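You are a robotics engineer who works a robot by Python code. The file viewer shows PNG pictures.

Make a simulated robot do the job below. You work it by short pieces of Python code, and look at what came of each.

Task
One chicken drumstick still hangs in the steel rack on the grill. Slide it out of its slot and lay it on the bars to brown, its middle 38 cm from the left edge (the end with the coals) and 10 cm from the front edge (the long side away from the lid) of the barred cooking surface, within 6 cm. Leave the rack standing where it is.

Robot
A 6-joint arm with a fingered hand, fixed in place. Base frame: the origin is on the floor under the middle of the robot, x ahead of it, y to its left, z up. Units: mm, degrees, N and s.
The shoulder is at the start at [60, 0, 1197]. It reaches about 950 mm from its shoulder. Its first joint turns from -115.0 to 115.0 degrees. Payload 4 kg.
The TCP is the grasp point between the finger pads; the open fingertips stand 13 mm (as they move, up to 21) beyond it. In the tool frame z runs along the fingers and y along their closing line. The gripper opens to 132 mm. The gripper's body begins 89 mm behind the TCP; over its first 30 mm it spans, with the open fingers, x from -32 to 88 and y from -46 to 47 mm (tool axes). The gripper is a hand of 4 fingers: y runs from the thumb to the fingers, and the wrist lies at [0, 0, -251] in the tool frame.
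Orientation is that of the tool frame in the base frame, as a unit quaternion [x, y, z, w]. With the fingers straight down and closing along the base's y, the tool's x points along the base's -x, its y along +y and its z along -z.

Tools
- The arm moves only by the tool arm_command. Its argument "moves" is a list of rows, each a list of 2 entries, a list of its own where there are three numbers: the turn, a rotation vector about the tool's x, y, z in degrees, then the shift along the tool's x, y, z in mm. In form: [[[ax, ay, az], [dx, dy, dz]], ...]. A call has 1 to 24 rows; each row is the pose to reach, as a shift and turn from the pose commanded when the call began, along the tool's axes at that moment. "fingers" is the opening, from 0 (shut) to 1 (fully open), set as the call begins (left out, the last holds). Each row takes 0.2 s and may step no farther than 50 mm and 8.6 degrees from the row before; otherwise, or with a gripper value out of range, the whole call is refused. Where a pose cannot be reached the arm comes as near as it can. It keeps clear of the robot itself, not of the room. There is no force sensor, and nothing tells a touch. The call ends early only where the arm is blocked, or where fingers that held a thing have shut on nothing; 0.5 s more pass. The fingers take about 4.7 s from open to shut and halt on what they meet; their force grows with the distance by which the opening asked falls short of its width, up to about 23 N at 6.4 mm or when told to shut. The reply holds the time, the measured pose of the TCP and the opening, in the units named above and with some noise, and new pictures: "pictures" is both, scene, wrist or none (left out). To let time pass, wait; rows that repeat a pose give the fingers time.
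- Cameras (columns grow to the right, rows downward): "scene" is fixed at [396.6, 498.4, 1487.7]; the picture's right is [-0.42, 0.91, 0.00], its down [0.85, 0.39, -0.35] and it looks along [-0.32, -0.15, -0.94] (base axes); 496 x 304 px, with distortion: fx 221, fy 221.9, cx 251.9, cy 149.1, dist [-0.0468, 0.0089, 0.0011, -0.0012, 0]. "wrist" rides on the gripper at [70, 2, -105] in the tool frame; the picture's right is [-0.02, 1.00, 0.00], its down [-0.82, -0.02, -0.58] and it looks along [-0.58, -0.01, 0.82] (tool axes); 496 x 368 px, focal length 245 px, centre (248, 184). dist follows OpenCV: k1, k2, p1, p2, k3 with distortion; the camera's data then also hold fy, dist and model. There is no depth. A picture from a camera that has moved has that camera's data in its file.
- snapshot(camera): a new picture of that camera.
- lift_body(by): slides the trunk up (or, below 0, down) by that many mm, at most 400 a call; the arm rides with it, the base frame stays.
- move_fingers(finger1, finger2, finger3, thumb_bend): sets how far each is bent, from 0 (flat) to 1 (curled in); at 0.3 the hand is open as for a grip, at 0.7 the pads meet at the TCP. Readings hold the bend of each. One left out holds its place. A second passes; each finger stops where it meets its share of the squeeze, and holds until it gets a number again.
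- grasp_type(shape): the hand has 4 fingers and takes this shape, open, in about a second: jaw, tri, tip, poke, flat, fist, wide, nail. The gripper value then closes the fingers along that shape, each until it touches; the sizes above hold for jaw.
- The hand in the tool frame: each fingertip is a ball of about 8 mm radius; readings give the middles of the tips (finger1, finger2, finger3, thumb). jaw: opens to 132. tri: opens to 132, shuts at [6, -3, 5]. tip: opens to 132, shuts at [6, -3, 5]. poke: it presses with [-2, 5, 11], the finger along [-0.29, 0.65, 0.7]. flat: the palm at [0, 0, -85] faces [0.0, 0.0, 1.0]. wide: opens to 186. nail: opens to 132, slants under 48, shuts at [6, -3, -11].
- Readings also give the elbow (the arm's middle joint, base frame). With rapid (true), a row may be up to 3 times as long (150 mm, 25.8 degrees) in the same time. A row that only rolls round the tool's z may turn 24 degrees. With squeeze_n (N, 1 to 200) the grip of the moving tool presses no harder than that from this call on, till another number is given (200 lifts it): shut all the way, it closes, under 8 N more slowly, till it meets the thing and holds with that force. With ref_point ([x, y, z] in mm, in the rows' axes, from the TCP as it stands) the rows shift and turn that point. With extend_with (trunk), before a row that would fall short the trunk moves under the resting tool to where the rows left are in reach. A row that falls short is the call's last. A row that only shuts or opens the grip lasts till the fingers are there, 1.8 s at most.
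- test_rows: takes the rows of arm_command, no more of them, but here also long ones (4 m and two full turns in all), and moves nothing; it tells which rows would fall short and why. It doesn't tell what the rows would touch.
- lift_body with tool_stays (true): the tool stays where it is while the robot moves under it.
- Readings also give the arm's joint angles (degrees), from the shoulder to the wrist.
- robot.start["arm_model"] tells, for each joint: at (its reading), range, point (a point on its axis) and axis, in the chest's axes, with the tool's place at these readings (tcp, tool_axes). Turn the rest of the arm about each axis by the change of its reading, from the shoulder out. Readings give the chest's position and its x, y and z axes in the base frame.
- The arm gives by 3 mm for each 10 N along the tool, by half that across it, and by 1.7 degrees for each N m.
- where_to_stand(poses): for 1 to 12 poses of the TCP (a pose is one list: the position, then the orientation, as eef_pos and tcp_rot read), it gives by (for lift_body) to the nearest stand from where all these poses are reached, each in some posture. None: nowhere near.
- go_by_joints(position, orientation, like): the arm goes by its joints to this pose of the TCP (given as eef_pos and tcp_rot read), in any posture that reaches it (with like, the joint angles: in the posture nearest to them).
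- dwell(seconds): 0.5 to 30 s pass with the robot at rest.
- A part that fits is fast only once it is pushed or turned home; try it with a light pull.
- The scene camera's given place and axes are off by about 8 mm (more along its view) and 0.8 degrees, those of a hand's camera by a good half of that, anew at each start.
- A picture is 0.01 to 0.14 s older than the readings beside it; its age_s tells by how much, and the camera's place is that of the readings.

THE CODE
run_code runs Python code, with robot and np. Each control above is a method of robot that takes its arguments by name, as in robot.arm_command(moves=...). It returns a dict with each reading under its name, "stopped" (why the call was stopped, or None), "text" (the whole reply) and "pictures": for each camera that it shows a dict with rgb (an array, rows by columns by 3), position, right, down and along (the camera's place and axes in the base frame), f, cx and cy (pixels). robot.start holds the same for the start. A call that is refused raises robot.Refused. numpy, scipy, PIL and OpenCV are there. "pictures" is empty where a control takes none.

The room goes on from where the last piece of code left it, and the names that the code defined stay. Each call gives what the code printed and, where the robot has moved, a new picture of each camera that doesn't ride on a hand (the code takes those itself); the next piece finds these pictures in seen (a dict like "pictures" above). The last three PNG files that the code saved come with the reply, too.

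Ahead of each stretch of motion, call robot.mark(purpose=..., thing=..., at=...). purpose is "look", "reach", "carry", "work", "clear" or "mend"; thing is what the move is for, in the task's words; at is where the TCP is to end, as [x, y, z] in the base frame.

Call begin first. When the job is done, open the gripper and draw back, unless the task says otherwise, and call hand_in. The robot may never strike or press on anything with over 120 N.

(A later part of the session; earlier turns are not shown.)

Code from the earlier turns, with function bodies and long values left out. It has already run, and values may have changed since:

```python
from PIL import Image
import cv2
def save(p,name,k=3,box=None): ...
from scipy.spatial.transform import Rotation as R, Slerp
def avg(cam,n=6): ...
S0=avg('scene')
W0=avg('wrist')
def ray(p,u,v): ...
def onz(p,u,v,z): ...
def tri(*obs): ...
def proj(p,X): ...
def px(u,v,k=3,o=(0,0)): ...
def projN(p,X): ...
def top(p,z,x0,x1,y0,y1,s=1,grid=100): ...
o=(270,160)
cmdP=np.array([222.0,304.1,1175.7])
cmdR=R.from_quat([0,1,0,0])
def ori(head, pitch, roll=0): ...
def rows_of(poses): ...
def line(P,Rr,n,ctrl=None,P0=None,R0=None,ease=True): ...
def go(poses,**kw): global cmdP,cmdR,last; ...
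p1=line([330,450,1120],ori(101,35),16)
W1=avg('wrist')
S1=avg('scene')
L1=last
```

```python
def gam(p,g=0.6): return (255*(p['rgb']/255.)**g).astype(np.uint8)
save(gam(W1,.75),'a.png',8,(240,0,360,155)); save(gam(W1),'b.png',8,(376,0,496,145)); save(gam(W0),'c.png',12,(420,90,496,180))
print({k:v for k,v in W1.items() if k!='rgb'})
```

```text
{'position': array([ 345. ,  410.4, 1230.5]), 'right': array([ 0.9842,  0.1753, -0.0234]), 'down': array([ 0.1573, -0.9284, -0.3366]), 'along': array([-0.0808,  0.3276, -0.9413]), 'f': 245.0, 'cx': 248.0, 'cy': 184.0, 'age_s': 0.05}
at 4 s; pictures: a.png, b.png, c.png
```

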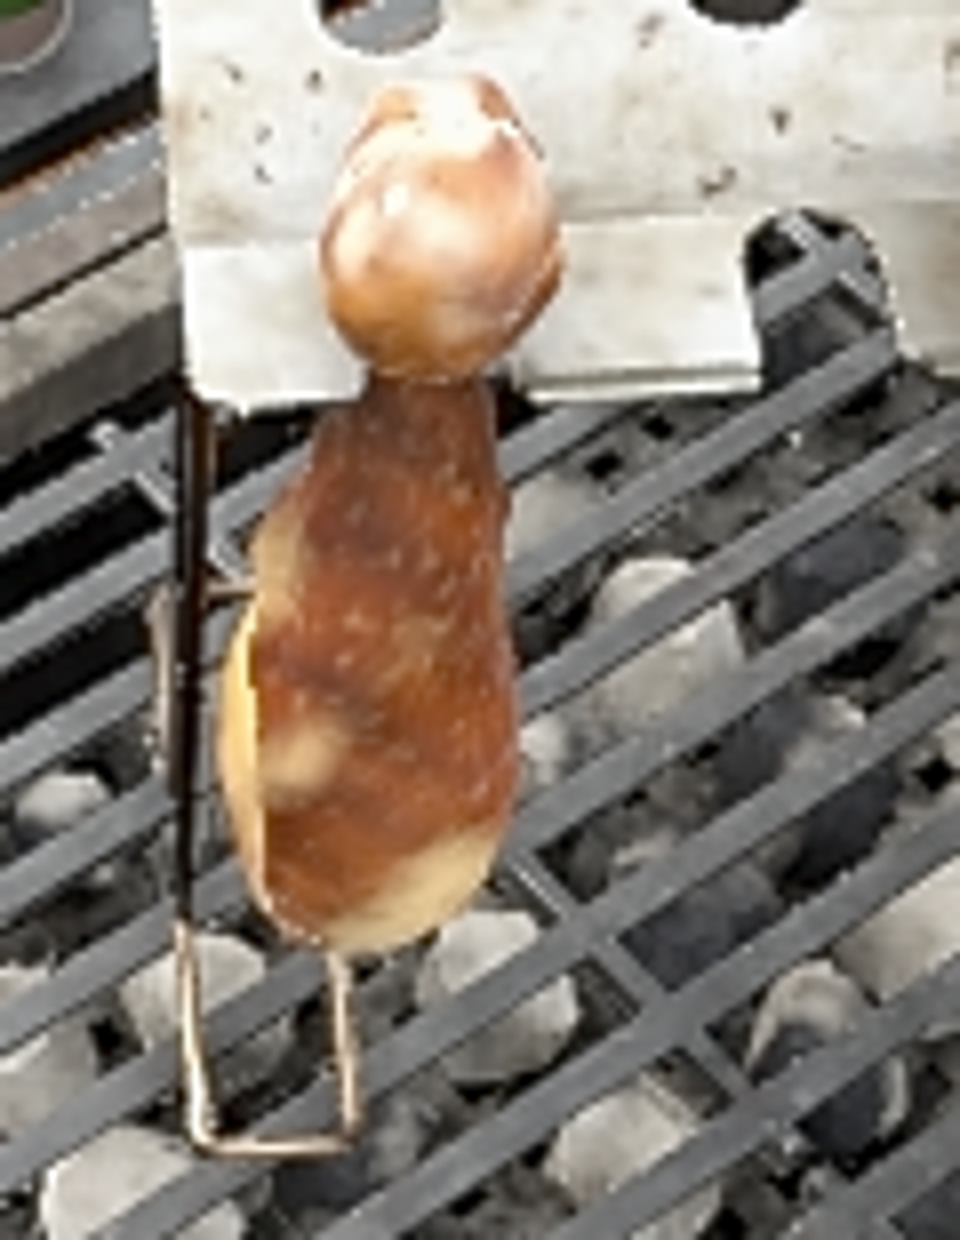

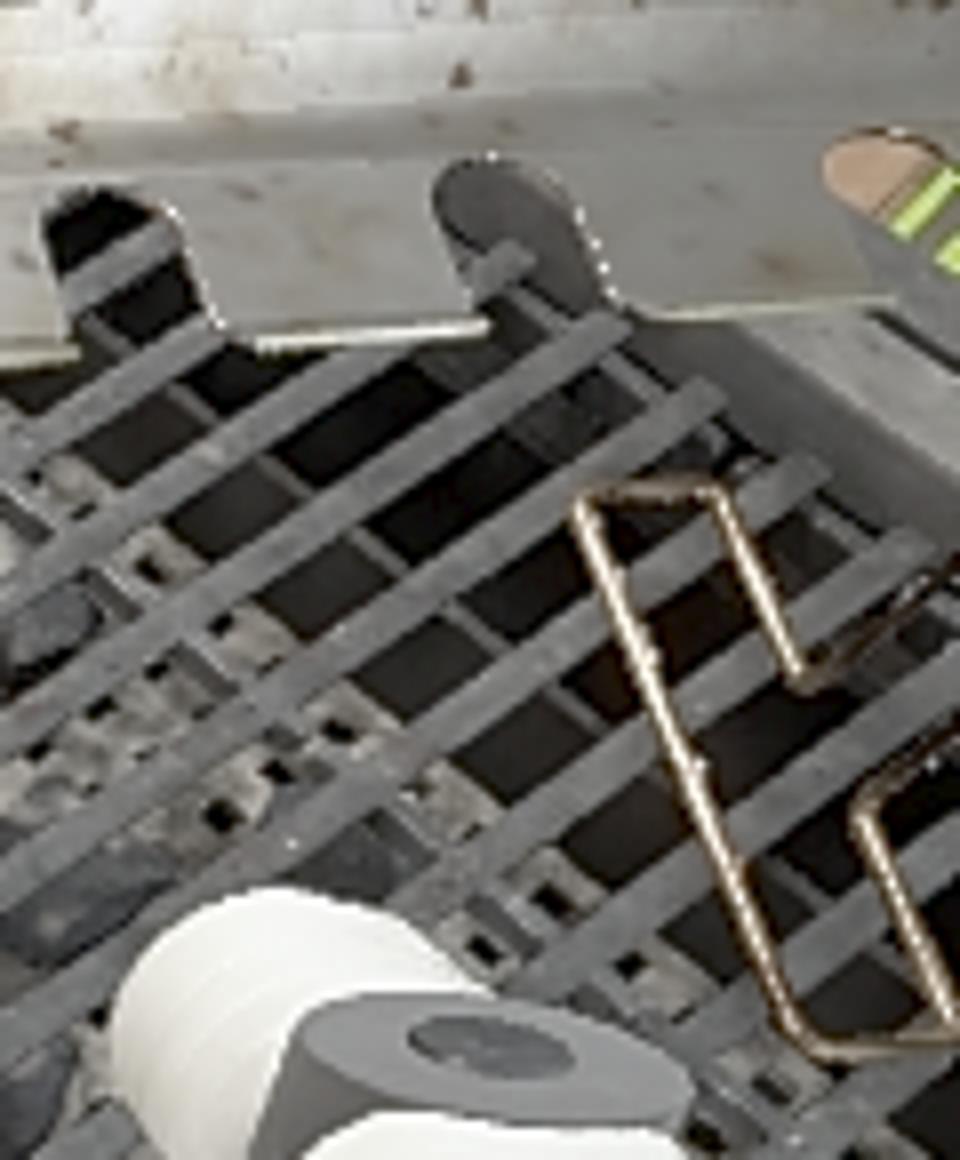

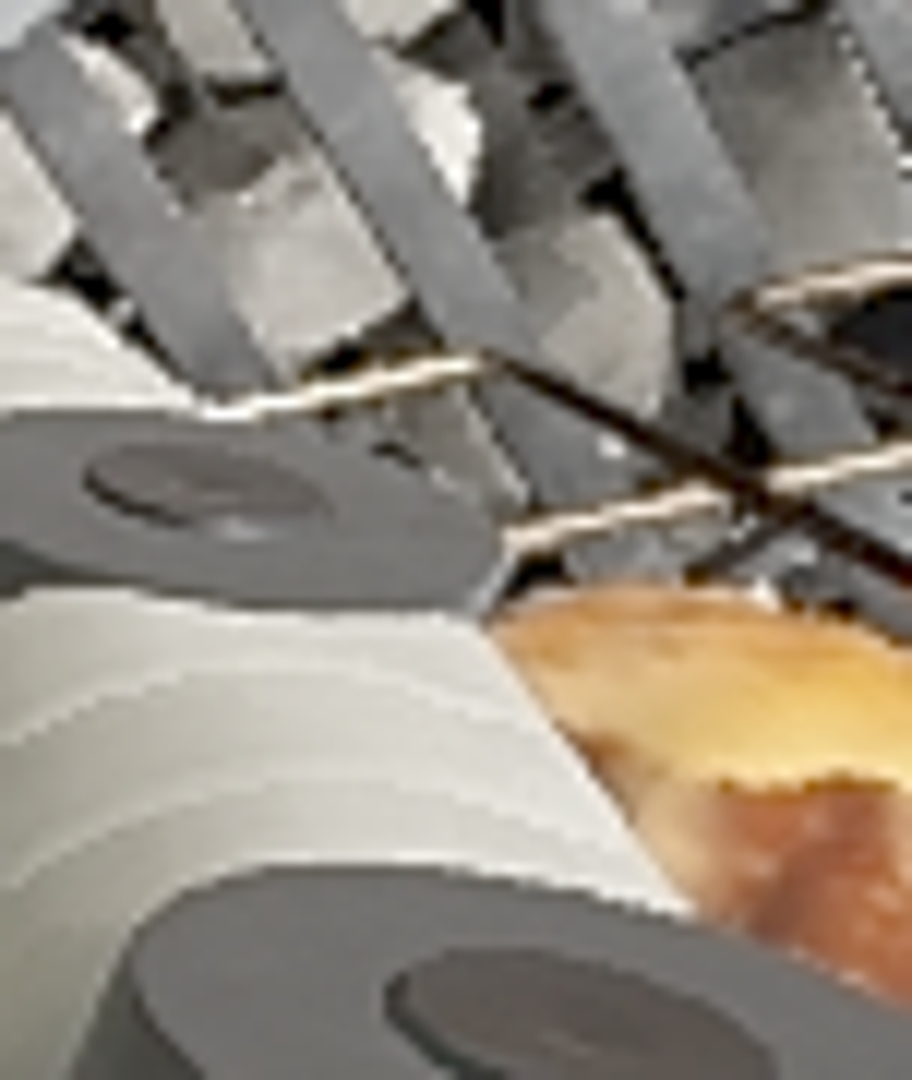

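```python
from scipy.optimize import least_squares
s8=lambda u,v:px(u,v,8,(270,160)); w8=lambda u,v:px(u,v,8,(240,0))
cams={'S':S0,'W0':W0,'W1':W1}
obs={
'scr2':{'S':px(346,386,6,(130,170)),'W0':px(857,598),'W1':px(1065,980)},
'scr1':{'S':px(273,412,6,(130,170)),'W0':px(824,623)},
'bA':{'S':px(653,520),'W0':px(631,33),'W1':px(614,977)},
'bB':{'S':px(719,452),'W1':px(487,905)},
'bC':{'S':px(559,499),'W0':px(489,85)},
'hand':{'S':px(638,582),'W0':px(866,418),'W1':px(772,915)},
'foot1':{'S':s8(222,514),'W1':w8(203,1143)},
'foot2':{'S':s8(190,605),'W1':w8(346,1138)},
'leg':{'W0':px(490,362,12,(420,90)),'W1':w8(182,925)},
'pc':{'S':s8(443,494),'W1':w8(192,400)},
's2c':{'S':s8(385,812),'W1':w8(762,390)},
's2e':{'S':s8(512,885),'W1':w8(803,210)},
'f1e':{'S':s8(688,700),'W1':w8(382,54)},
'f2e':{'S':s8(670,938),'W1':w8(748,26)},
'sp1':{'S':s8(610,934),'W1':w8(780,120)},
'sp2':{'S':s8(570,872),'W1':w8(715,182)},
'rim1':{'S':s8(632,48),'W1':px(466,263)},
'rim2':{'S':s8(660,108),'W1':px(503,246)},
}
R1=R.from_quat(L1['tcp_rot']); ft=np.array(L1['fingertips'])
known=[('S',px(714,699),np.array(L1['eef_pos'])+R1.apply(ft[0])),('S',px(786,427),np.array(L1['eef_pos'])+R1.apply(ft[3])),
('S',px(677,308),np.array([222,304,1175.6])+R.from_quat([0,1,0,0]).apply(ft[1])),('S',px(708,256),np.array([222,304,1175.6])+R.from_quat([0,1,0,0]).apply(ft[0]))]
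def corr(p,d):
    M=np.stack([p['right'],p['down'],p['along']],1); q=dict(p)
    q['position']=p['position']+M@d[:3]; M2=M@R.from_rotvec(np.radians(d[3:6])).as_matrix()
    q['right'],q['down'],q['along']=M2.T; return q
def bundle():
    global dS,dW,PT
    names=list(obs); X0=np.array([tri(*[(cams[c],*uv) for c,uv in obs[n].items()])[0] for n in names])
    def res(x):
        C={c:corr(p,x[:6] if c=='S' else x[6:12]) for c,p in cams.items()}; X=dict(zip(names,x[12:].reshape(-1,3)))
        r=list(x[:6]/[6,6,10,.6,.6,.6])+list(x[6:12]/[3,3,5,.4,.4,.4])
        for n in names:
            for c,uv in obs[n].items(): r+=list((np.array(projN(C[c],X[n]))-uv)/.5)
        for c,uv,P in known: r+=list((np.array(projN(C[c],P))-uv)/1.)
        rr=[np.linalg.norm(X[n][:2]) for n in ('bA','bB','bC')]
        r+=[(X[n][2]-20)/10 for n in ('bA','bB','bC')]+[(rr[0]-rr[1])/2,(rr[0]-rr[2])/2]
        return np.array(r)
    s=least_squares(res,np.r_[np.zeros(12),X0.ravel()],loss='soft_l1')
    dS,dW=s.x[:6],s.x[6:12]; PT=dict(zip(names,s.x[12:].reshape(-1,3)))
    print('cost',s.cost,dS.round(2),dW.round(2))
    for n in names: print(n,PT[n].round(1),[round(float(np.linalg.norm(np.array(projN(corr(cams[c],dS if c=='S' else dW),PT[n]))-uv)),1) for c,uv in obs[n].items()])
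bundle()
Sc=corr(S0,dS);W0c=corr(W0,dW);W1c=corr(W1,dW)
print('knuckle',tri((Sc,*s8(497,637)),(W1c,*w8(442,232))))
print('meat',tri((Sc,*s8(345,630)),(W1c,*w8(370,750))))
```

```text
cost 17.997064192773955 [-2.14  4.05 14.55 -0.25  0.62 -1.29] [-3.47  1.12  0.95 -0.24 -0.3   0.65]
scr2 [465.6 366.7 897.3] [0.3, 0.3, 0.3]
scr1 [487.2 344.7 897.2] [0.1, 0.1]
bA [153.9 148.8  25.5] [0.1, 0.6, 0.1]
bB [-58.4 206.8  18.7] [0.2, 0.2]
bC [205.3 -65.1  24.4] [0.1, 0.4]
hand [349.4 367.1 868.3] [0.7, 1.3, 0.3]
foot1 [325.  602.1 881.2] [0.3, 0.2]
foot2 [353.4 602.2 890.1] [0.5, 0.3]
leg [314.3 645.4 891.5] [0.2, 0.2]
pc [ 316.1  620.  1038.9] [0.2, 0.1]
s2c [ 386.9  631.3 1038.7] [0.1, 0.1]
s2e [ 389.9  661.6 1040. ] [0.8, 0.4]
f1e [ 333.   688.5 1036.7] [0.8, 0.4]
f2e [ 382.5  699.8 1036.8] [0.6, 0.3]
sp1 [ 388.4  688.9 1032.1] [0.0, 0.0]
sp2 [ 380.4  676.6 1031.5] [0.1, 0.0]
rim1 [123.3 673.3 892.5] [0.7, 0.3]
rim2 [140.2 689.4 890.9] [1.2, 0.3]
knuckle (array([ 343.3,  638. , 1051. ]), [0.8, 0.8])
meat (array([346.8, 628.1, 968.5]), [1.2, 1.2])
at 4 s; pictures: none, as the robot has not moved
```

```python
a=top(Sc,880,100,700,300,900,1.3); b=top(W1c,880,100,700,300,900,1.3); Image.fromarray(np.hstack([a,b])).save('a.png')
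a=top(Sc,1039,280,600,560,780,3,50); b=top(W1c,1039,280,600,560,780,3,50); Image.fromarray(np.hstack([a,b])).save('b.png')
b8=lambda u,v:px(u,v,8,(376,0))
E=np.array([onz(W1c,*q,1039) for q in [w8(250,410),w8(530,400),w8(760,392),b8(255,352),b8(487,332),b8(890,302)]]); print(E.round(1))
d=E[-1]-E[0]; print(np.degrees(np.arctan2(d[1],d[0])))
for z in (880,888):
  print([onz(W1c,*b8(*q),z).round() for q in [(582,495),(715,490),(805,682),(860,815),(958,1035),(805,1050)]])
  print([onz(W1c,*w8(*q),z).round() for q in [(203,1143),(346,1138),(182,925),(172,795),(160,590)]])
# side views on vertical planes
def plane(p,O,U,V,ur,vr,s=5,grid=20):
    us=np.arange(ur[0],ur[1],1/s); vs=np.arange(vr[1],vr[0],-1/s); A,B=np.meshgrid(us,vs)
    P=np.array(O)+A[...,None]*np.array(U)+B[...,None]*np.array(V)
    u,v=projN(p,P); im=cv2.remap(p['rgb'],u.astype('f4'),v.astype('f4'),cv2.INTER_CUBIC)
    for x in range(int(np.ceil(vr[0]/grid))*grid,vr[1],grid):
        r=int((vr[1]-x)*s); cv2.line(im,(0,r),(im.shape[1],r),(0,255,255),1); cv2.putText(im,f'{x}',(2,r-2),0,.45,(255,255,0),1)
    for y in range(int(np.ceil(ur[0]/grid))*grid,ur[1],grid):
        c=int((y-ur[0])*s); cv2.line(im,(c,0),(c,im.shape[0]),(0,255,255),1); cv2.putText(im,f'{y}',(c+2,12),0,.45,(255,255,0),1)
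    return im
ua=np.array([np.cos(np.radians(11.5)),np.sin(np.radians(11.5)),0]); va=np.array([-ua[1],ua[0],0]); up=np.array([0,0,1.])
O=np.array([343.3,638,0])
Image.fromarray(np.hstack([plane(W1c,O,ua,up,(-60,60),(880,1090)),plane(W0c,O,ua,up,(-60,60),(880,1090))])).save('c.png')
```

```text
[[ 323.5  619.3 1039. ]
 [ 358.3  625.6 1039. ]
 [ 386.7  630.7 1039. ]
 [ 457.9  646.7 1039. ]
 [ 486.2  653.8 1039. ]
 [ 535.2  665.2 1039. ]]
12.245494595978437
[array([623., 812., 880.]), array([652., 817., 880.]), array([664., 766., 880.]), array([671., 732., 880.]), array([682., 681., 880.]), array([652., 673., 880.])]
[array([325., 603., 880.]), array([353., 608., 880.]), array([313., 653., 880.]), array([306., 685., 880.]), array([296., 740., 880.])]
[array([617., 803., 888.]), array([645., 808., 888.]), array([657., 757., 888.]), array([663., 725., 888.]), array([674., 675., 888.]), array([645., 667., 888.])]
[array([326., 598., 888.]), array([353., 604., 888.]), array([314., 647., 888.]), array([307., 679., 888.]), array([297., 732., 888.])]
at 4 s; pictures: a.png, b.png, c.png
```

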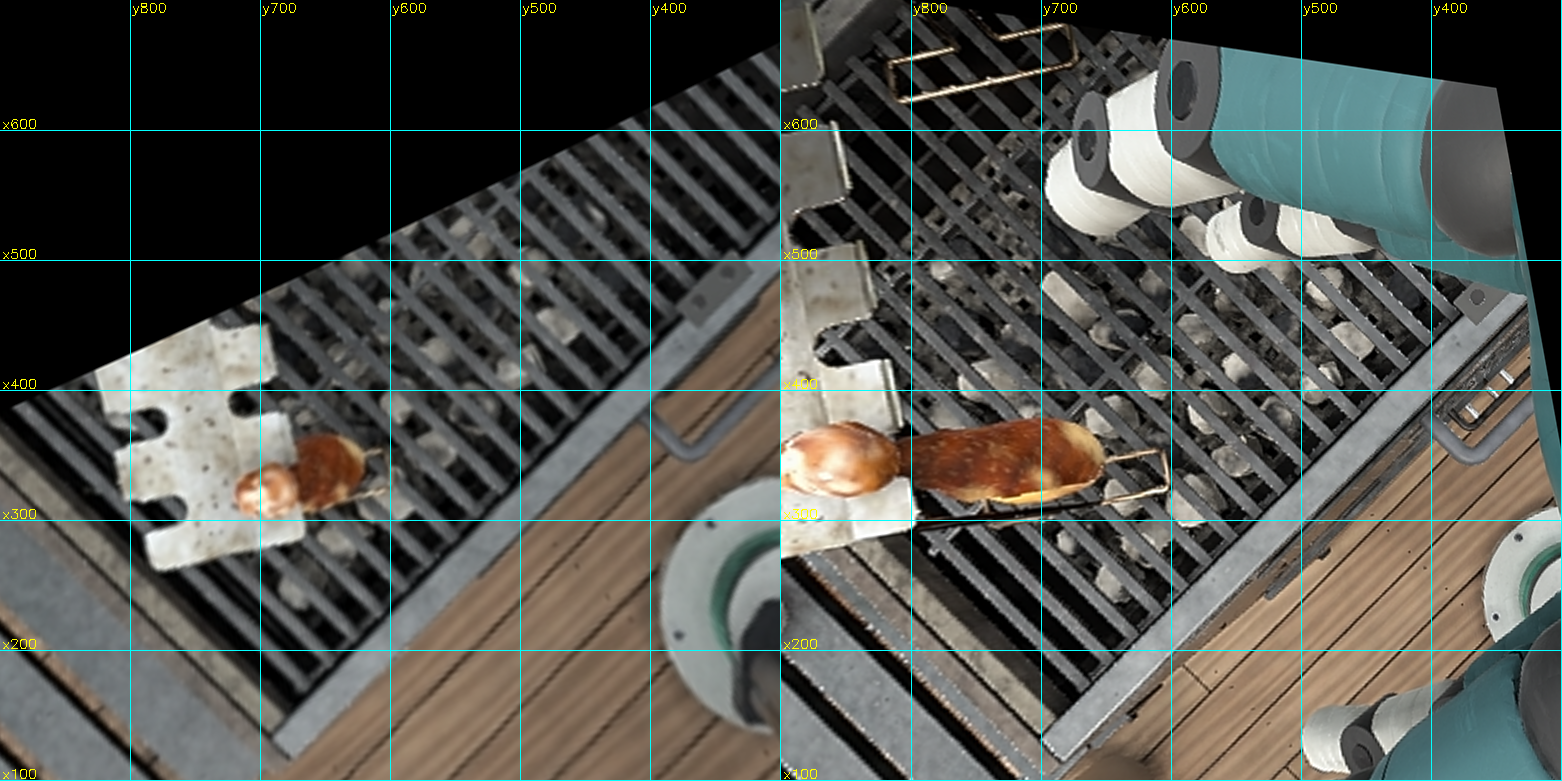

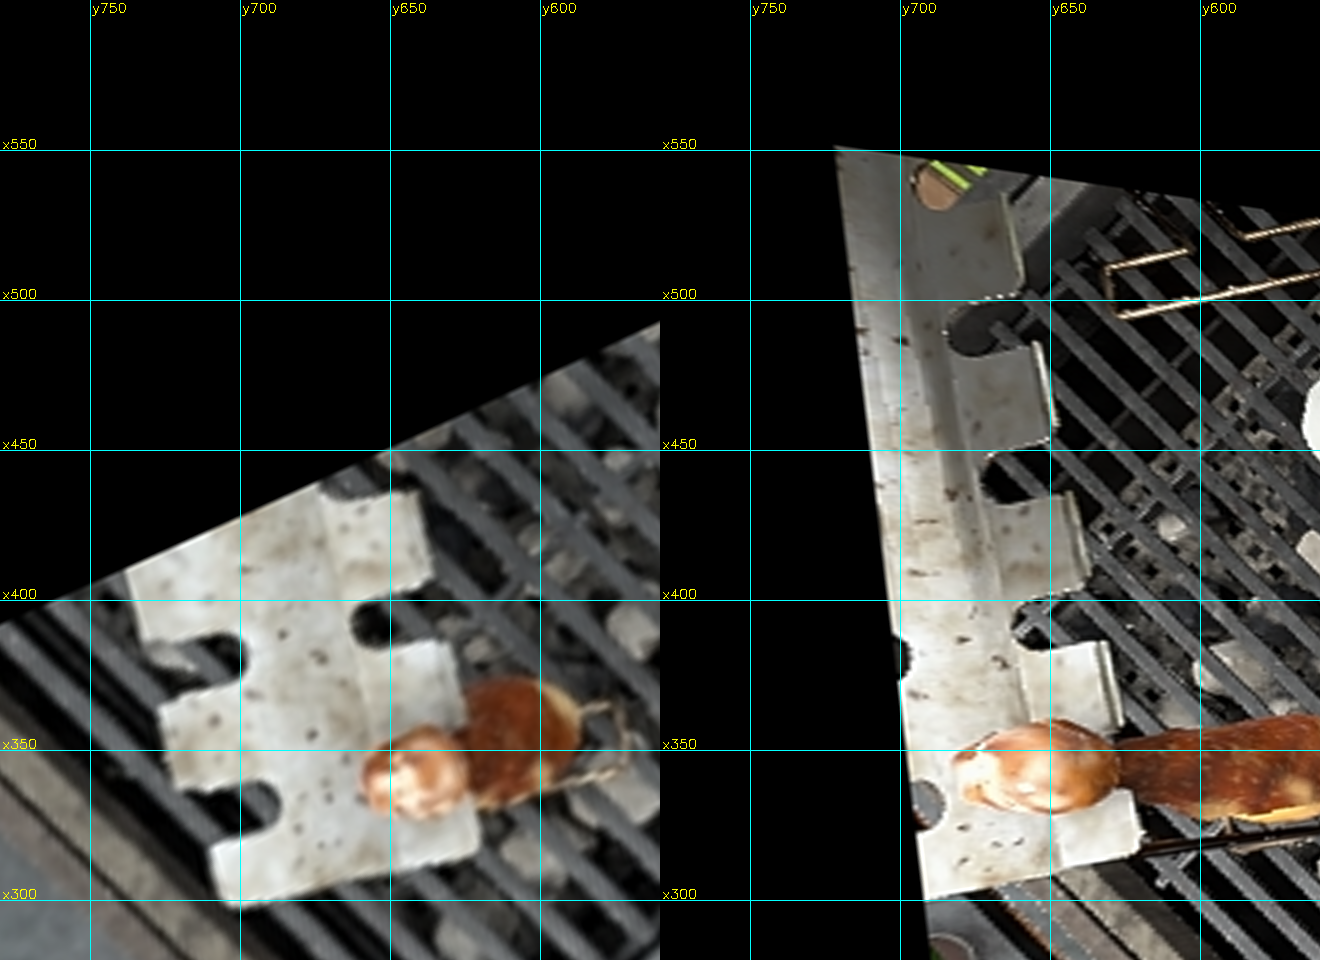

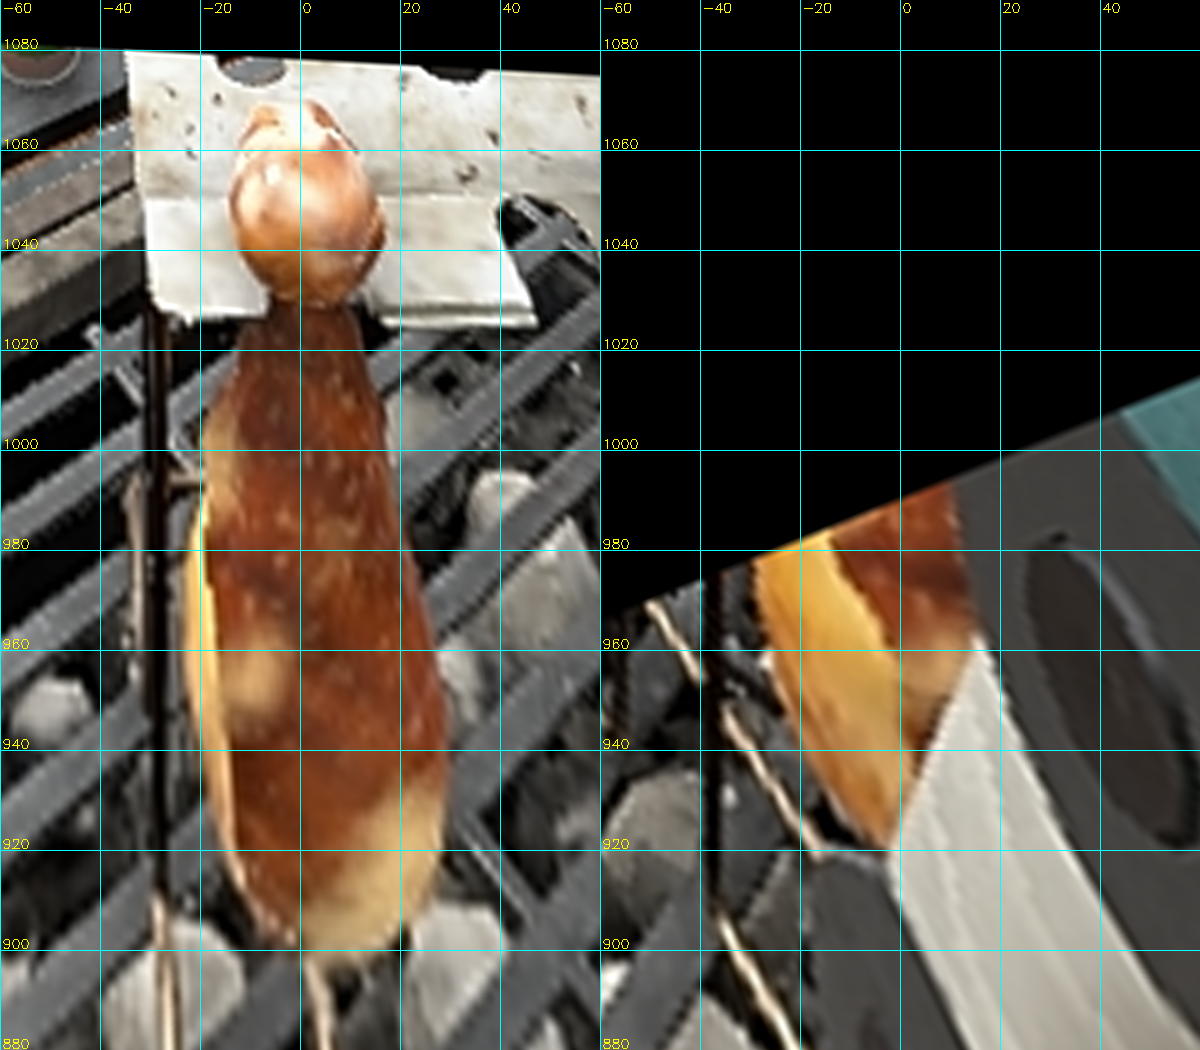

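```python
Rg=ori(110,15); zt=Rg.apply([0,0,1]); M=np.array([346.8,628.1,968.5])
pre=M-zt*85+[0,0,18]
print(pre)
t=robot.test_rows(moves=rows_of([(pre,Rg),(M-zt*8,Rg),(M-zt*8-va*60,Rg),([450,500,1000],ori(122,60)),([515,465,950],ori(134,104)),([515,465,910],ori(134,104))]))
print(t['text'])
if 'row 1 ' not in t['text'] and 'row 2 ' not in t['text']:
    robot.mark(purpose='reach',thing='chicken drumstick',at=pre.round().tolist())
    go(line(pre,Rg,10),fingers=0.58)
    W2=avg('wrist'); S2=avg('scene'); L2=last
    save(W2,'w1.png'); save(S2,'s1.png',6,(190,160,400,304))
```

```text
[ 374.88111761  550.94776345 1008.49961883]
every row is in reach
fingertips at the last pose, as now bent (base frame): [[557.0, 528.0, 900.0], [581.0, 503.0, 909.0], [475.0, 401.0, 909.0], [450.0, 426.0, 900.0]]
clock: 5.9
eef_pos: [375.1, 550.5, 1008.2]
tcp_rot: [0.453, 0.651, 0.348, -0.499]
opening: 76.1
shape: jaw
bend: [0.47, 0.47, 0.47, 0.47]
fingertips: [[18.0, 45.7, 5.6], [-18.3, 45.7, 4.9], [-17.3, -46.3, 5.0], [18.3, -46.0, 5.3]]
joint angles: [-39.0, 63.6, 0.0, 94.4, 101.9, 69.1, -67.7]
elbow: [345.1, 229.8, 1339.8]
joints allow a turn about the tool's z of: [240.0, -100.0]
trunk travel left (down, up): [-904.0, 86.0]
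chest position: [0.1, 1.6, 1197.6]
chest axes: [[1.0, 0.0, -0.0002], [0.0, 1.0, -0.0001], [0.0002, 0.0001, 1.0]]
err [ 0.2 -0.4 -0.3] [ 0.27 -0.02 -0.13]
at 6 s; pictures: scene, w1.png, s1.png
```

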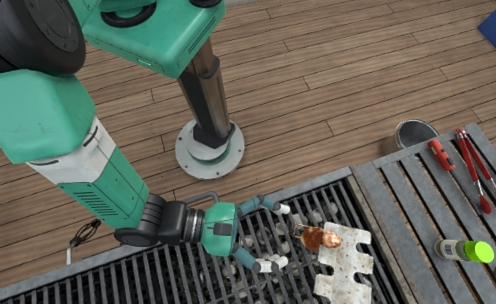

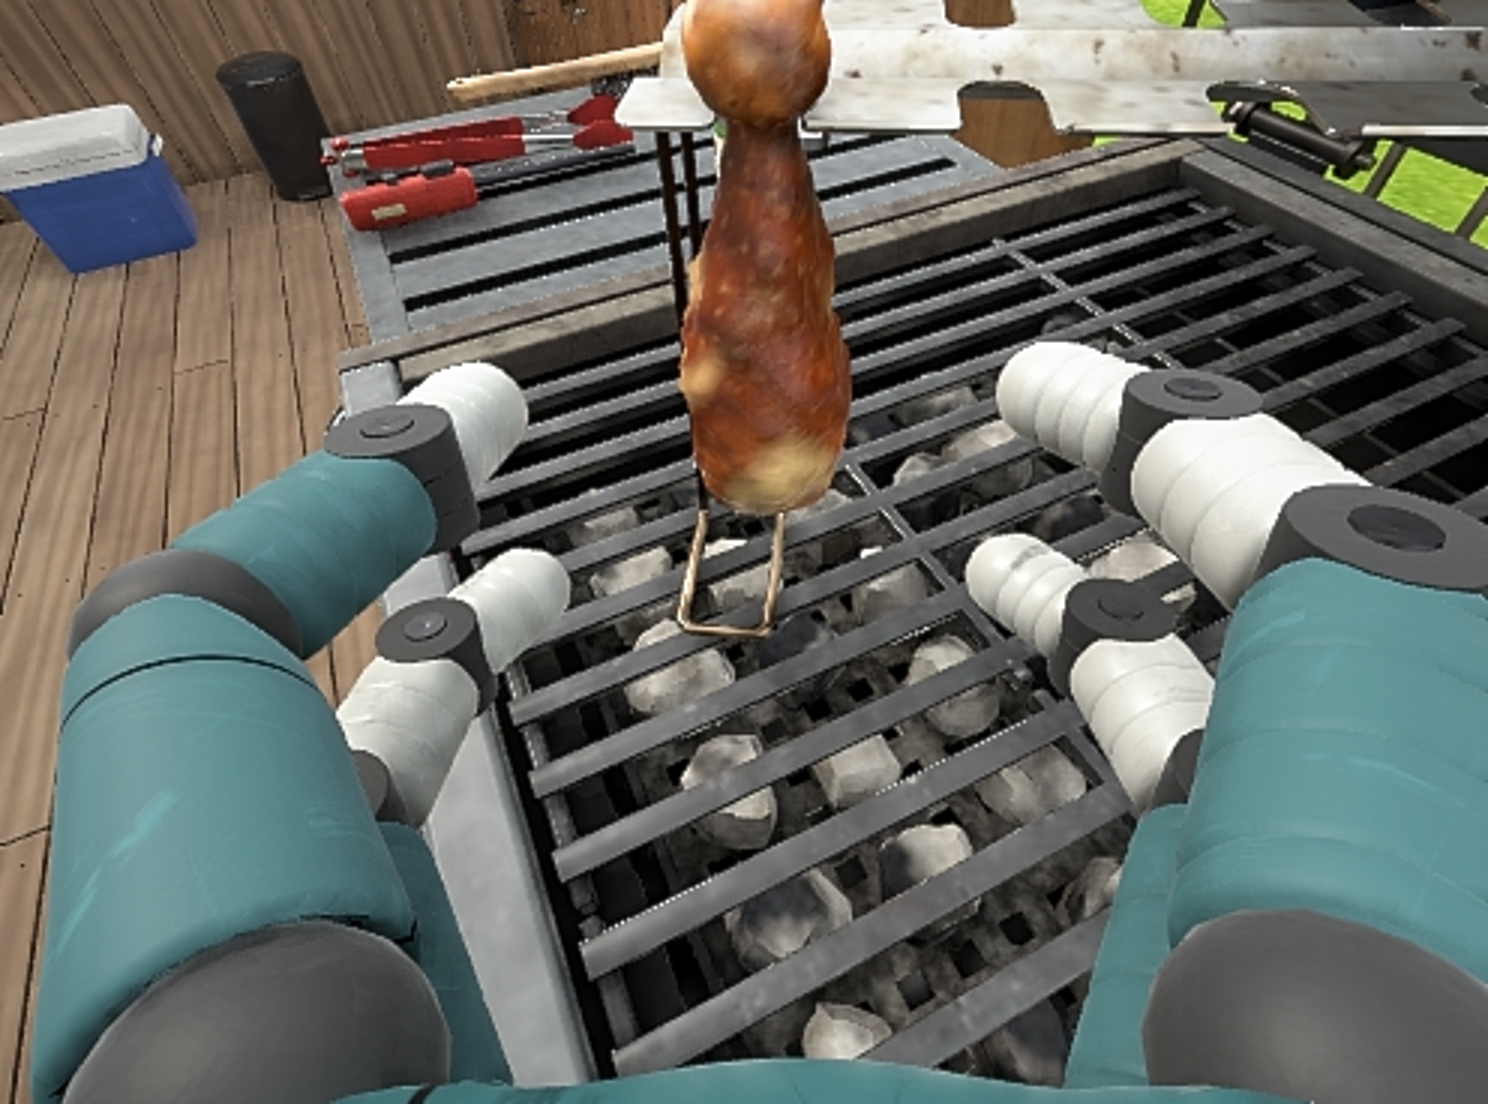

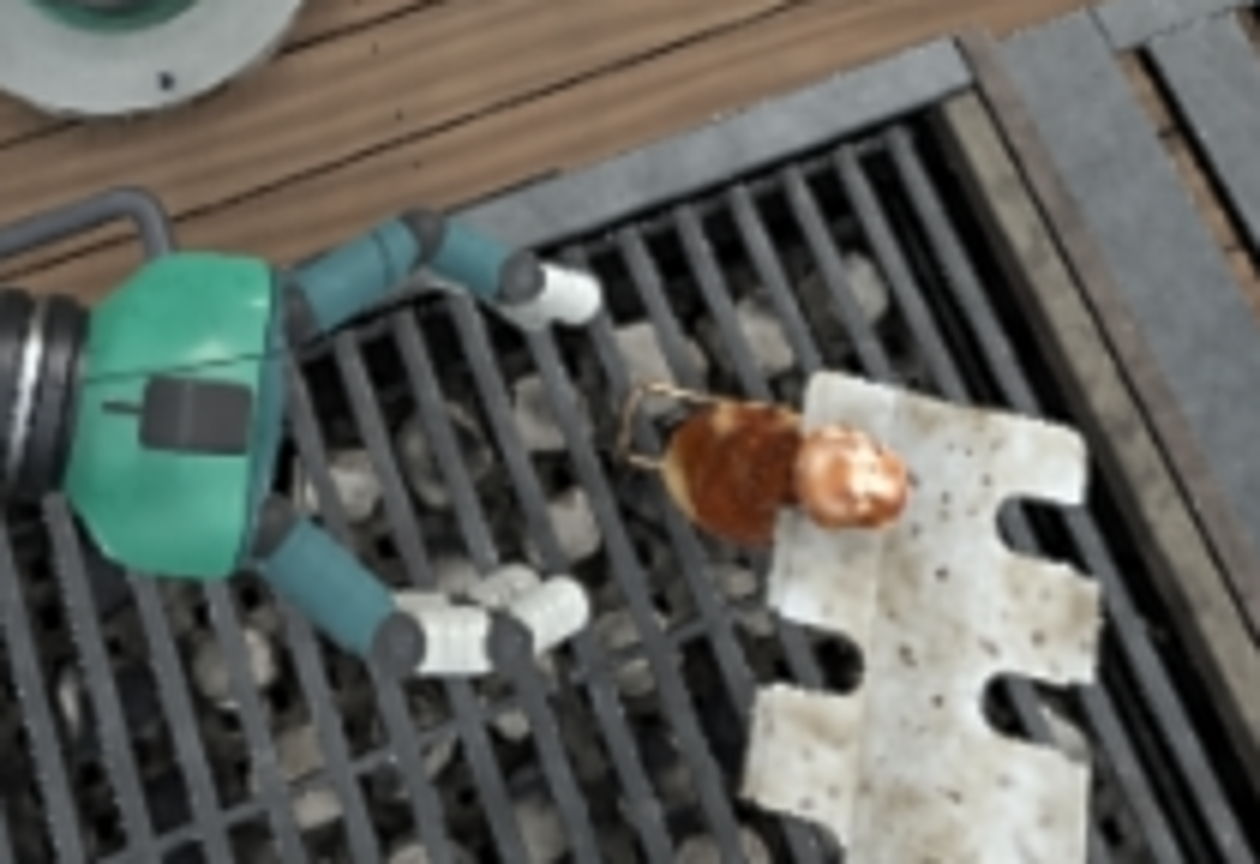

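```python
cams['W2']=W2
obs['foot1']['W2']=px(683,626); obs['foot2']['W2']=px(767,632); obs['leg']['W2']=px(704,510); obs['pc']['W2']=px(617,124); obs['s2c']['W2']=px(960,130); obs['s2e']['W2']=px(998,83)
obs['rim1']['W2']=px(341,372); obs['rim2']['W2']=px(396,363)
obs['spot']={'W1':w8(300,755),'W2':px(702,378),'W0':px(775,845,12,(420,90))}; del obs['spot']['W0']
R2=R.from_quat(L2['tcp_rot']); f2=np.array(L2['fingertips'])
known+= [('S',px(563,603,6,(190,160)),np.array(L2['eef_pos'])+R2.apply(f2[0])),('S',px(576,298,6,(190,160)),np.array(L2['eef_pos'])+R2.apply(f2[3]))]
bundle()
Sc=corr(S0,dS);W0c=corr(W0,dW);W1c=corr(W1,dW);W2c=corr(W2,dW)
def mask(p,pts):
    m=np.zeros((p['rgb'].shape[0]*4+400,p['rgb'].shape[1]*4),np.uint8); cv2.fillPoly(m,[(np.array(pts)*4+[0,400]).round().astype(np.int32)],1); return m
sil={'W1':(W1c,[w8(*q) for q in [(380,90),(490,75),(540,150),(565,260),(530,330),(490,380),(505,480),(512,620),(520,780),(500,860),(450,925),(370,955),(280,930),(240,860),(218,740),(228,640),(255,590),(250,540),(305,470),(325,410),(368,380),(325,300),(322,220)]]),
'W2':(W2c,[px(*q) for q in [(700,-70),(810,-70),(822,0),(831,50),(822,95),(798,122),(812,180),(832,240),(836,310),(850,360),(848,420),(835,480),(815,505),(765,515),(720,503),(698,470),(690,410),(680,380),(684,320),(692,265),(712,220),(726,122),(695,90),(683,50),(688,0)]]),
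'S':(Sc,[s8(*q) for q in [(243,615),(262,570),(310,535),(390,537),(430,555),(490,565),(560,600),(572,650),(540,700),(460,705),(395,718),(340,724),(290,700),(255,660)]])}
g=np.mgrid[-45:45:1.,-50:50:1.,900:1080:1.]; P=O+g[0][...,None]*ua+g[1][...,None]*va+g[2][...,None]*up
H=np.ones(P.shape[:3],bool)
for k,(p,pts) in sil.items():
    m=mask(p,pts); u,v=projN(p,P); H&=m[np.clip((v*4+400).round().astype(int),0,m.shape[0]-1),np.clip((u*4).round().astype(int),0,m.shape[1]-1)]>0
for z in range(910,1075,8):
    h=H[:,:,z-900]
    if h.any(): print(z,'u',g[0][:,:,0][h].min(),g[0][:,:,0][h].max(),'v',g[1][:,:,0][h].min(),g[1][:,:,0][h].max())
for n in ('leg','spot','pc','s2c','s2e'): print(n,((PT[n]-O)@np.stack([ua,va,up],1)).round(1))
save(gam(W2,.8),'a.png',6,(190,0,370,185))
```

```text
cost 28.59763707731886 [-2.39  4.39 14.76 -0.23  0.61 -1.25] [-3.57  1.76  0.57 -0.19 -0.28  0.7 ]
scr2 [465.3 366.3 898.2] [0.3, 0.1, 0.2]
scr1 [487.2 344.6 897.8] [0.1, 0.1]
bA [153.5 148.9  25.2] [0.0, 0.5, 0.1]
bB [-58.5 206.8  18.5] [0.2, 0.3]
bC [204.9 -65.   24.1] [0.1, 0.3]
hand [349.3 366.7 869. ] [0.8, 1.5, 0.3]
foot1 [324.5 600.6 881.7] [0.5, 0.7, 0.7]
foot2 [354.3 603.4 887.1] [0.6, 0.7, 0.3]
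leg [314.6 646.1 891.7] [0.2, 0.8, 0.2]
pc [ 317.   620.5 1038.5] [0.4, 0.9, 0.5]
s2c [ 387.1  630.  1040.3] [0.3, 0.7, 0.2]
s2e [ 390.6  662.7 1038.6] [1.1, 0.5, 0.2]
f1e [ 333.3  687.9 1037. ] [1.0, 0.4]
f2e [ 382.8  699.2 1037.1] [0.7, 0.4]
sp1 [ 388.7  688.3 1032.4] [0.0, 0.0]
sp2 [ 380.7  676.1 1031.8] [0.0, 0.0]
rim1 [126.7 669.7 898.7] [0.7, 0.8, 0.2]
rim2 [142.2 687.1 894.8] [1.0, 0.6, 0.2]
spot [335.  613.2 982.6] [0.5, 0.3]
910 u -18.0 23.0 v -2.0 49.0
918 u -19.0 23.0 v -10.0 49.0
926 u -20.0 23.0 v -17.0 49.0
934 u -20.0 24.0 v -24.0 49.0
942 u -21.0 24.0 v -31.0 49.0
950 u -22.0 25.0 v -34.0 49.0
958 u -23.0 25.0 v -36.0 49.0
966 u -23.0 25.0 v -38.0 49.0
974 u -23.0 23.0 v -40.0 46.0
982 u -21.0 22.0 v -42.0 43.0
990 u -20.0 20.0 v -43.0 39.0
998 u -19.0 18.0 v -45.0 35.0
1006 u -16.0 17.0 v -47.0 34.0
1014 u -12.0 15.0 v -49.0 31.0
1022 u -10.0 13.0 v -50.0 28.0
1030 u -10.0 10.0 v -50.0 25.0
1038 u -11.0 12.0 v -50.0 22.0
1046 u -13.0 14.0 v -50.0 19.0
1054 u -14.0 14.0 v -50.0 15.0
1062 u -12.0 11.0 v -50.0 10.0
1070 u -8.0 8.0 v -50.0 -11.0
leg [-26.5  13.6 891.7]
spot [-13.1 -22.6 982.6]
pc [ -29.3  -11.9 1038.5]
s2c [  41.3  -16.6 1040.3]
s2e [  51.3   14.8 1038.6]
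at 6 s; pictures: a.png
```

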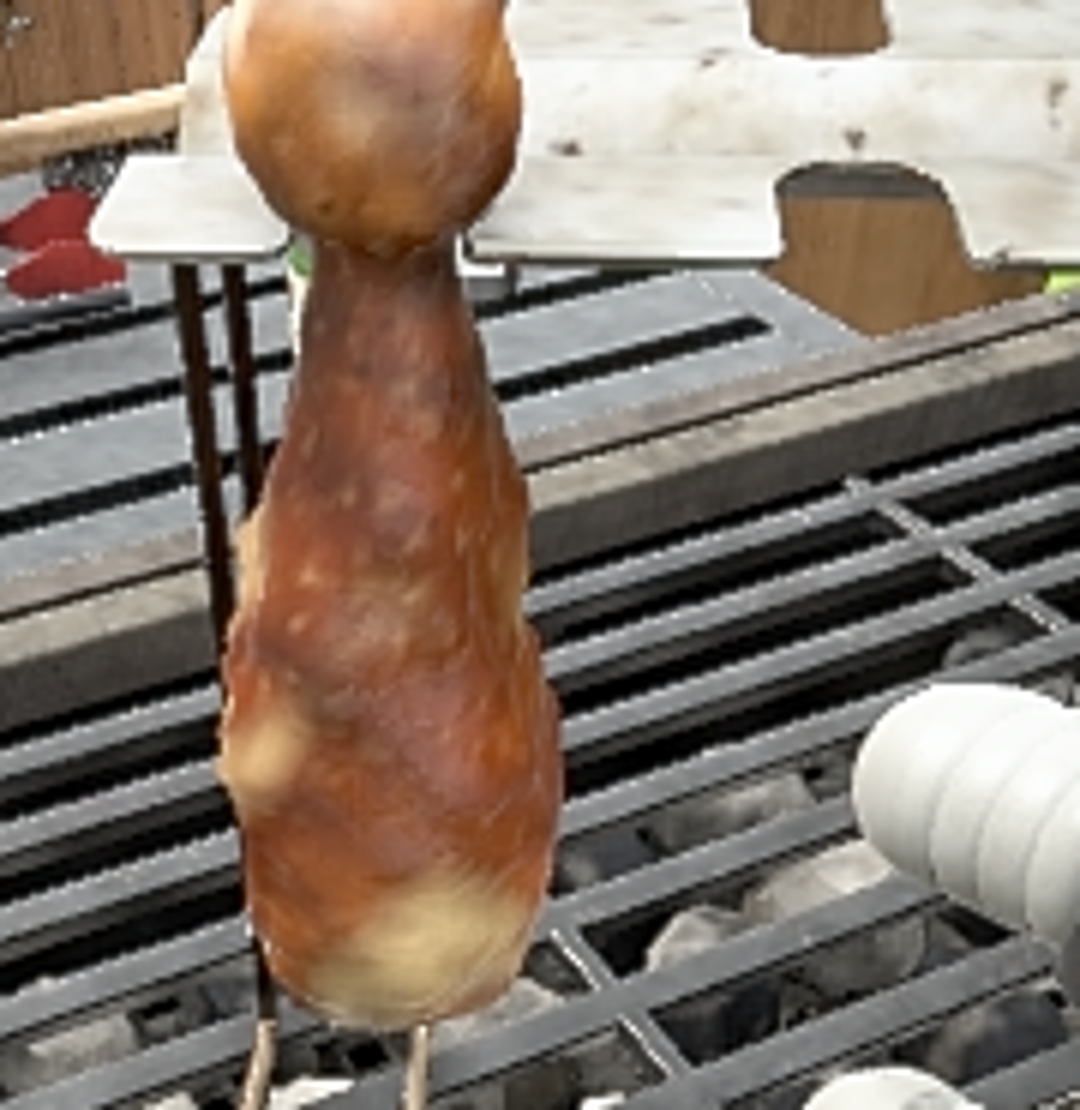

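```python
Rg=ori(110,12)
G=O+ua*1.3+va*(-8)+up*976
print(G)
robot.mark(purpose='reach',thing='chicken drumstick',at=G.round().tolist())
go(line(G,Rg,7,ctrl=G-Rg.apply([0,0,40])))
W3=avg('wrist',3); S3=avg('scene',3)
save(W3,'w1.png'); save(S3,'s1.png',6,(190,160,400,304))
```

```text
[346.16884559 630.41978068 976.        ]
clock: 7.7
eef_pos: [345.9, 632.1, 976.0]
tcp_rot: [0.446, 0.638, 0.359, -0.515]
opening: 76.1
shape: jaw
bend: [0.47, 0.47, 0.47, 0.47]
fingertips: [[18.0, 45.7, 5.6], [-18.3, 45.7, 4.9], [-17.3, -46.3, 5.0], [18.3, -46.0, 5.3]]
joint angles: [-47.2, 71.8, 0.0, 82.6, 109.6, 67.5, -65.4]
elbow: [317.8, 281.4, 1280.1]
joints allow a turn about the tool's z of: [230.0, -100.0]
trunk travel left (down, up): [-904.0, 86.0]
chest position: [-0.2, 1.7, 1197.6]
chest axes: [[1.0, 0.0, 0.0001], [0.0, 1.0, -0.0002], [-0.0001, 0.0002, 1.0]]
err [-0.3  1.7  0. ] [ 0.16 -0.23  0.04]
at 8 s; pictures: scene, w1.png, s1.png
```

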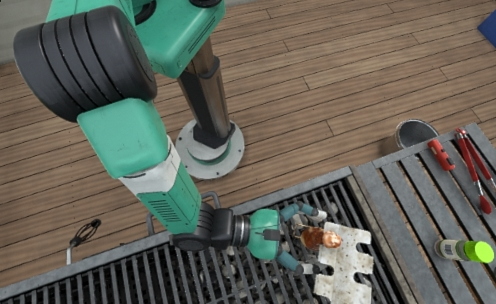

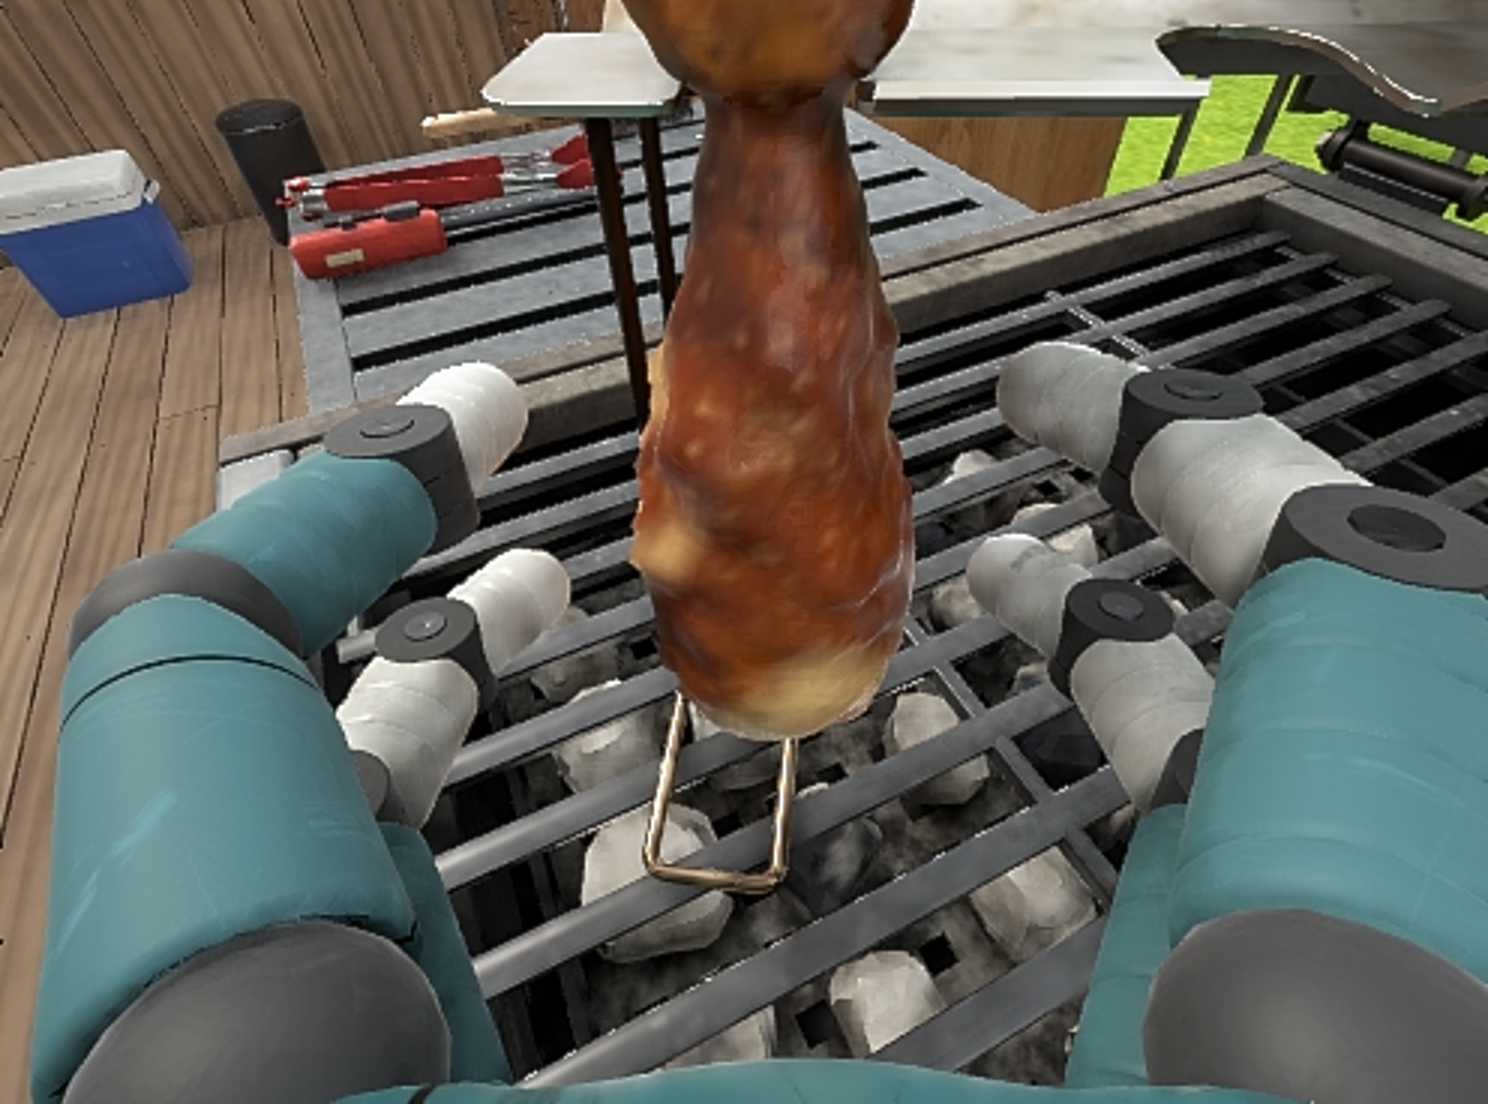

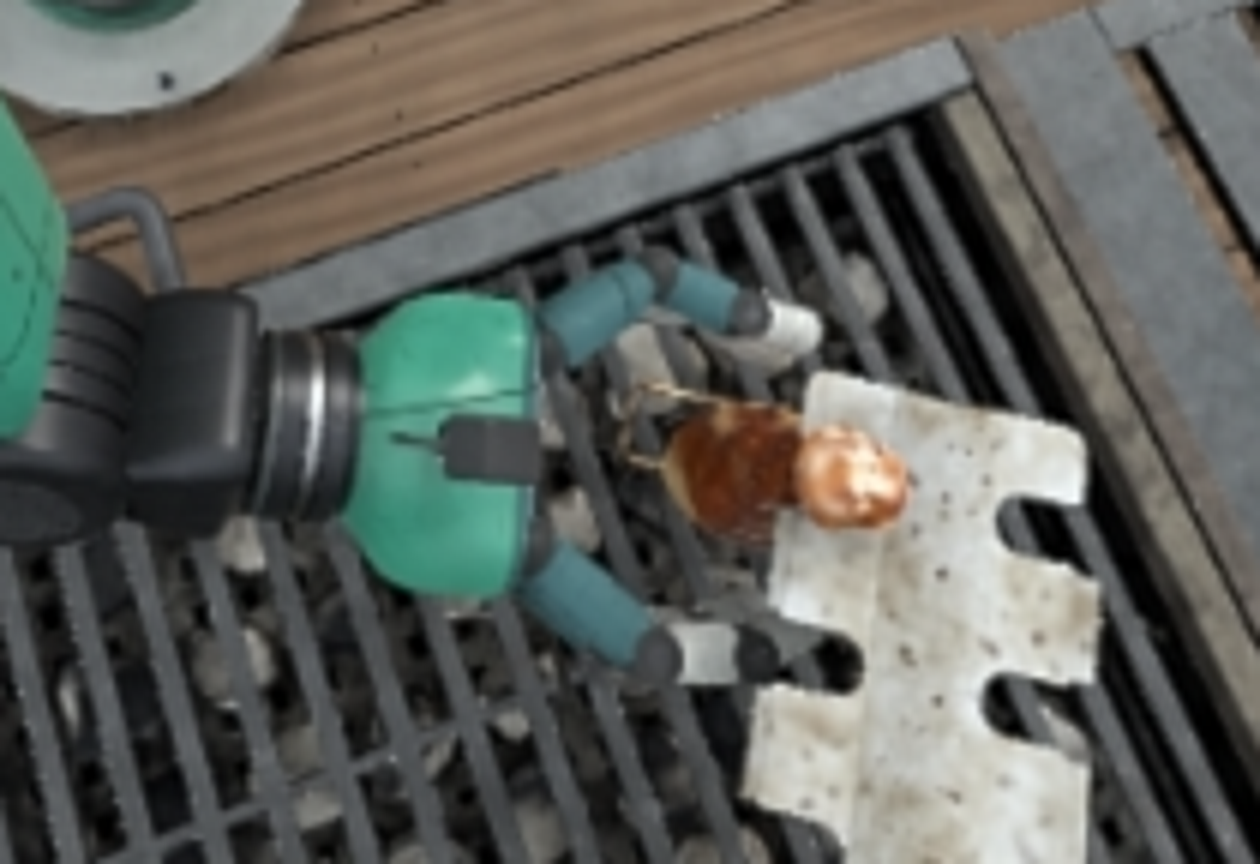

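```python
go([(cmdP,cmdR)],fingers=0,squeeze_n=14)
W4=avg('wrist',3); S4=avg('scene',3)
save(W4,'w1.png'); save(S4,'s1.png',6,(190,160,400,304))
```

```text
clock: 10.0
eef_pos: [346.1, 631.8, 976.2]
tcp_rot: [0.445, 0.638, 0.36, -0.515]
opening: 33.7
shape: jaw
bend: [0.61, 0.58, 0.59, 0.61]
fingertips: [[18.2, 24.3, 4.9], [-18.3, 28.9, 4.9], [-17.6, -26.7, 4.2], [18.3, -21.6, 5.7]]
joint angles: [-47.2, 71.8, 0.0, 82.7, 109.7, 67.5, -65.4]
elbow: [319.4, 282.5, 1283.7]
joints allow a turn about the tool's z of: [230.0, -100.0]
trunk travel left (down, up): [-904.0, 86.0]
chest position: [-0.1, 1.6, 1197.6]
chest axes: [[1.0, 0.0, 0.0], [0.0, 1.0, 0.0], [0.0, 0.0, 1.0]]
err [-0.1  1.4  0.2] [ 0.15 -0.14 -0.09]
at 10 s; pictures: scene, w1.png, s1.png
```

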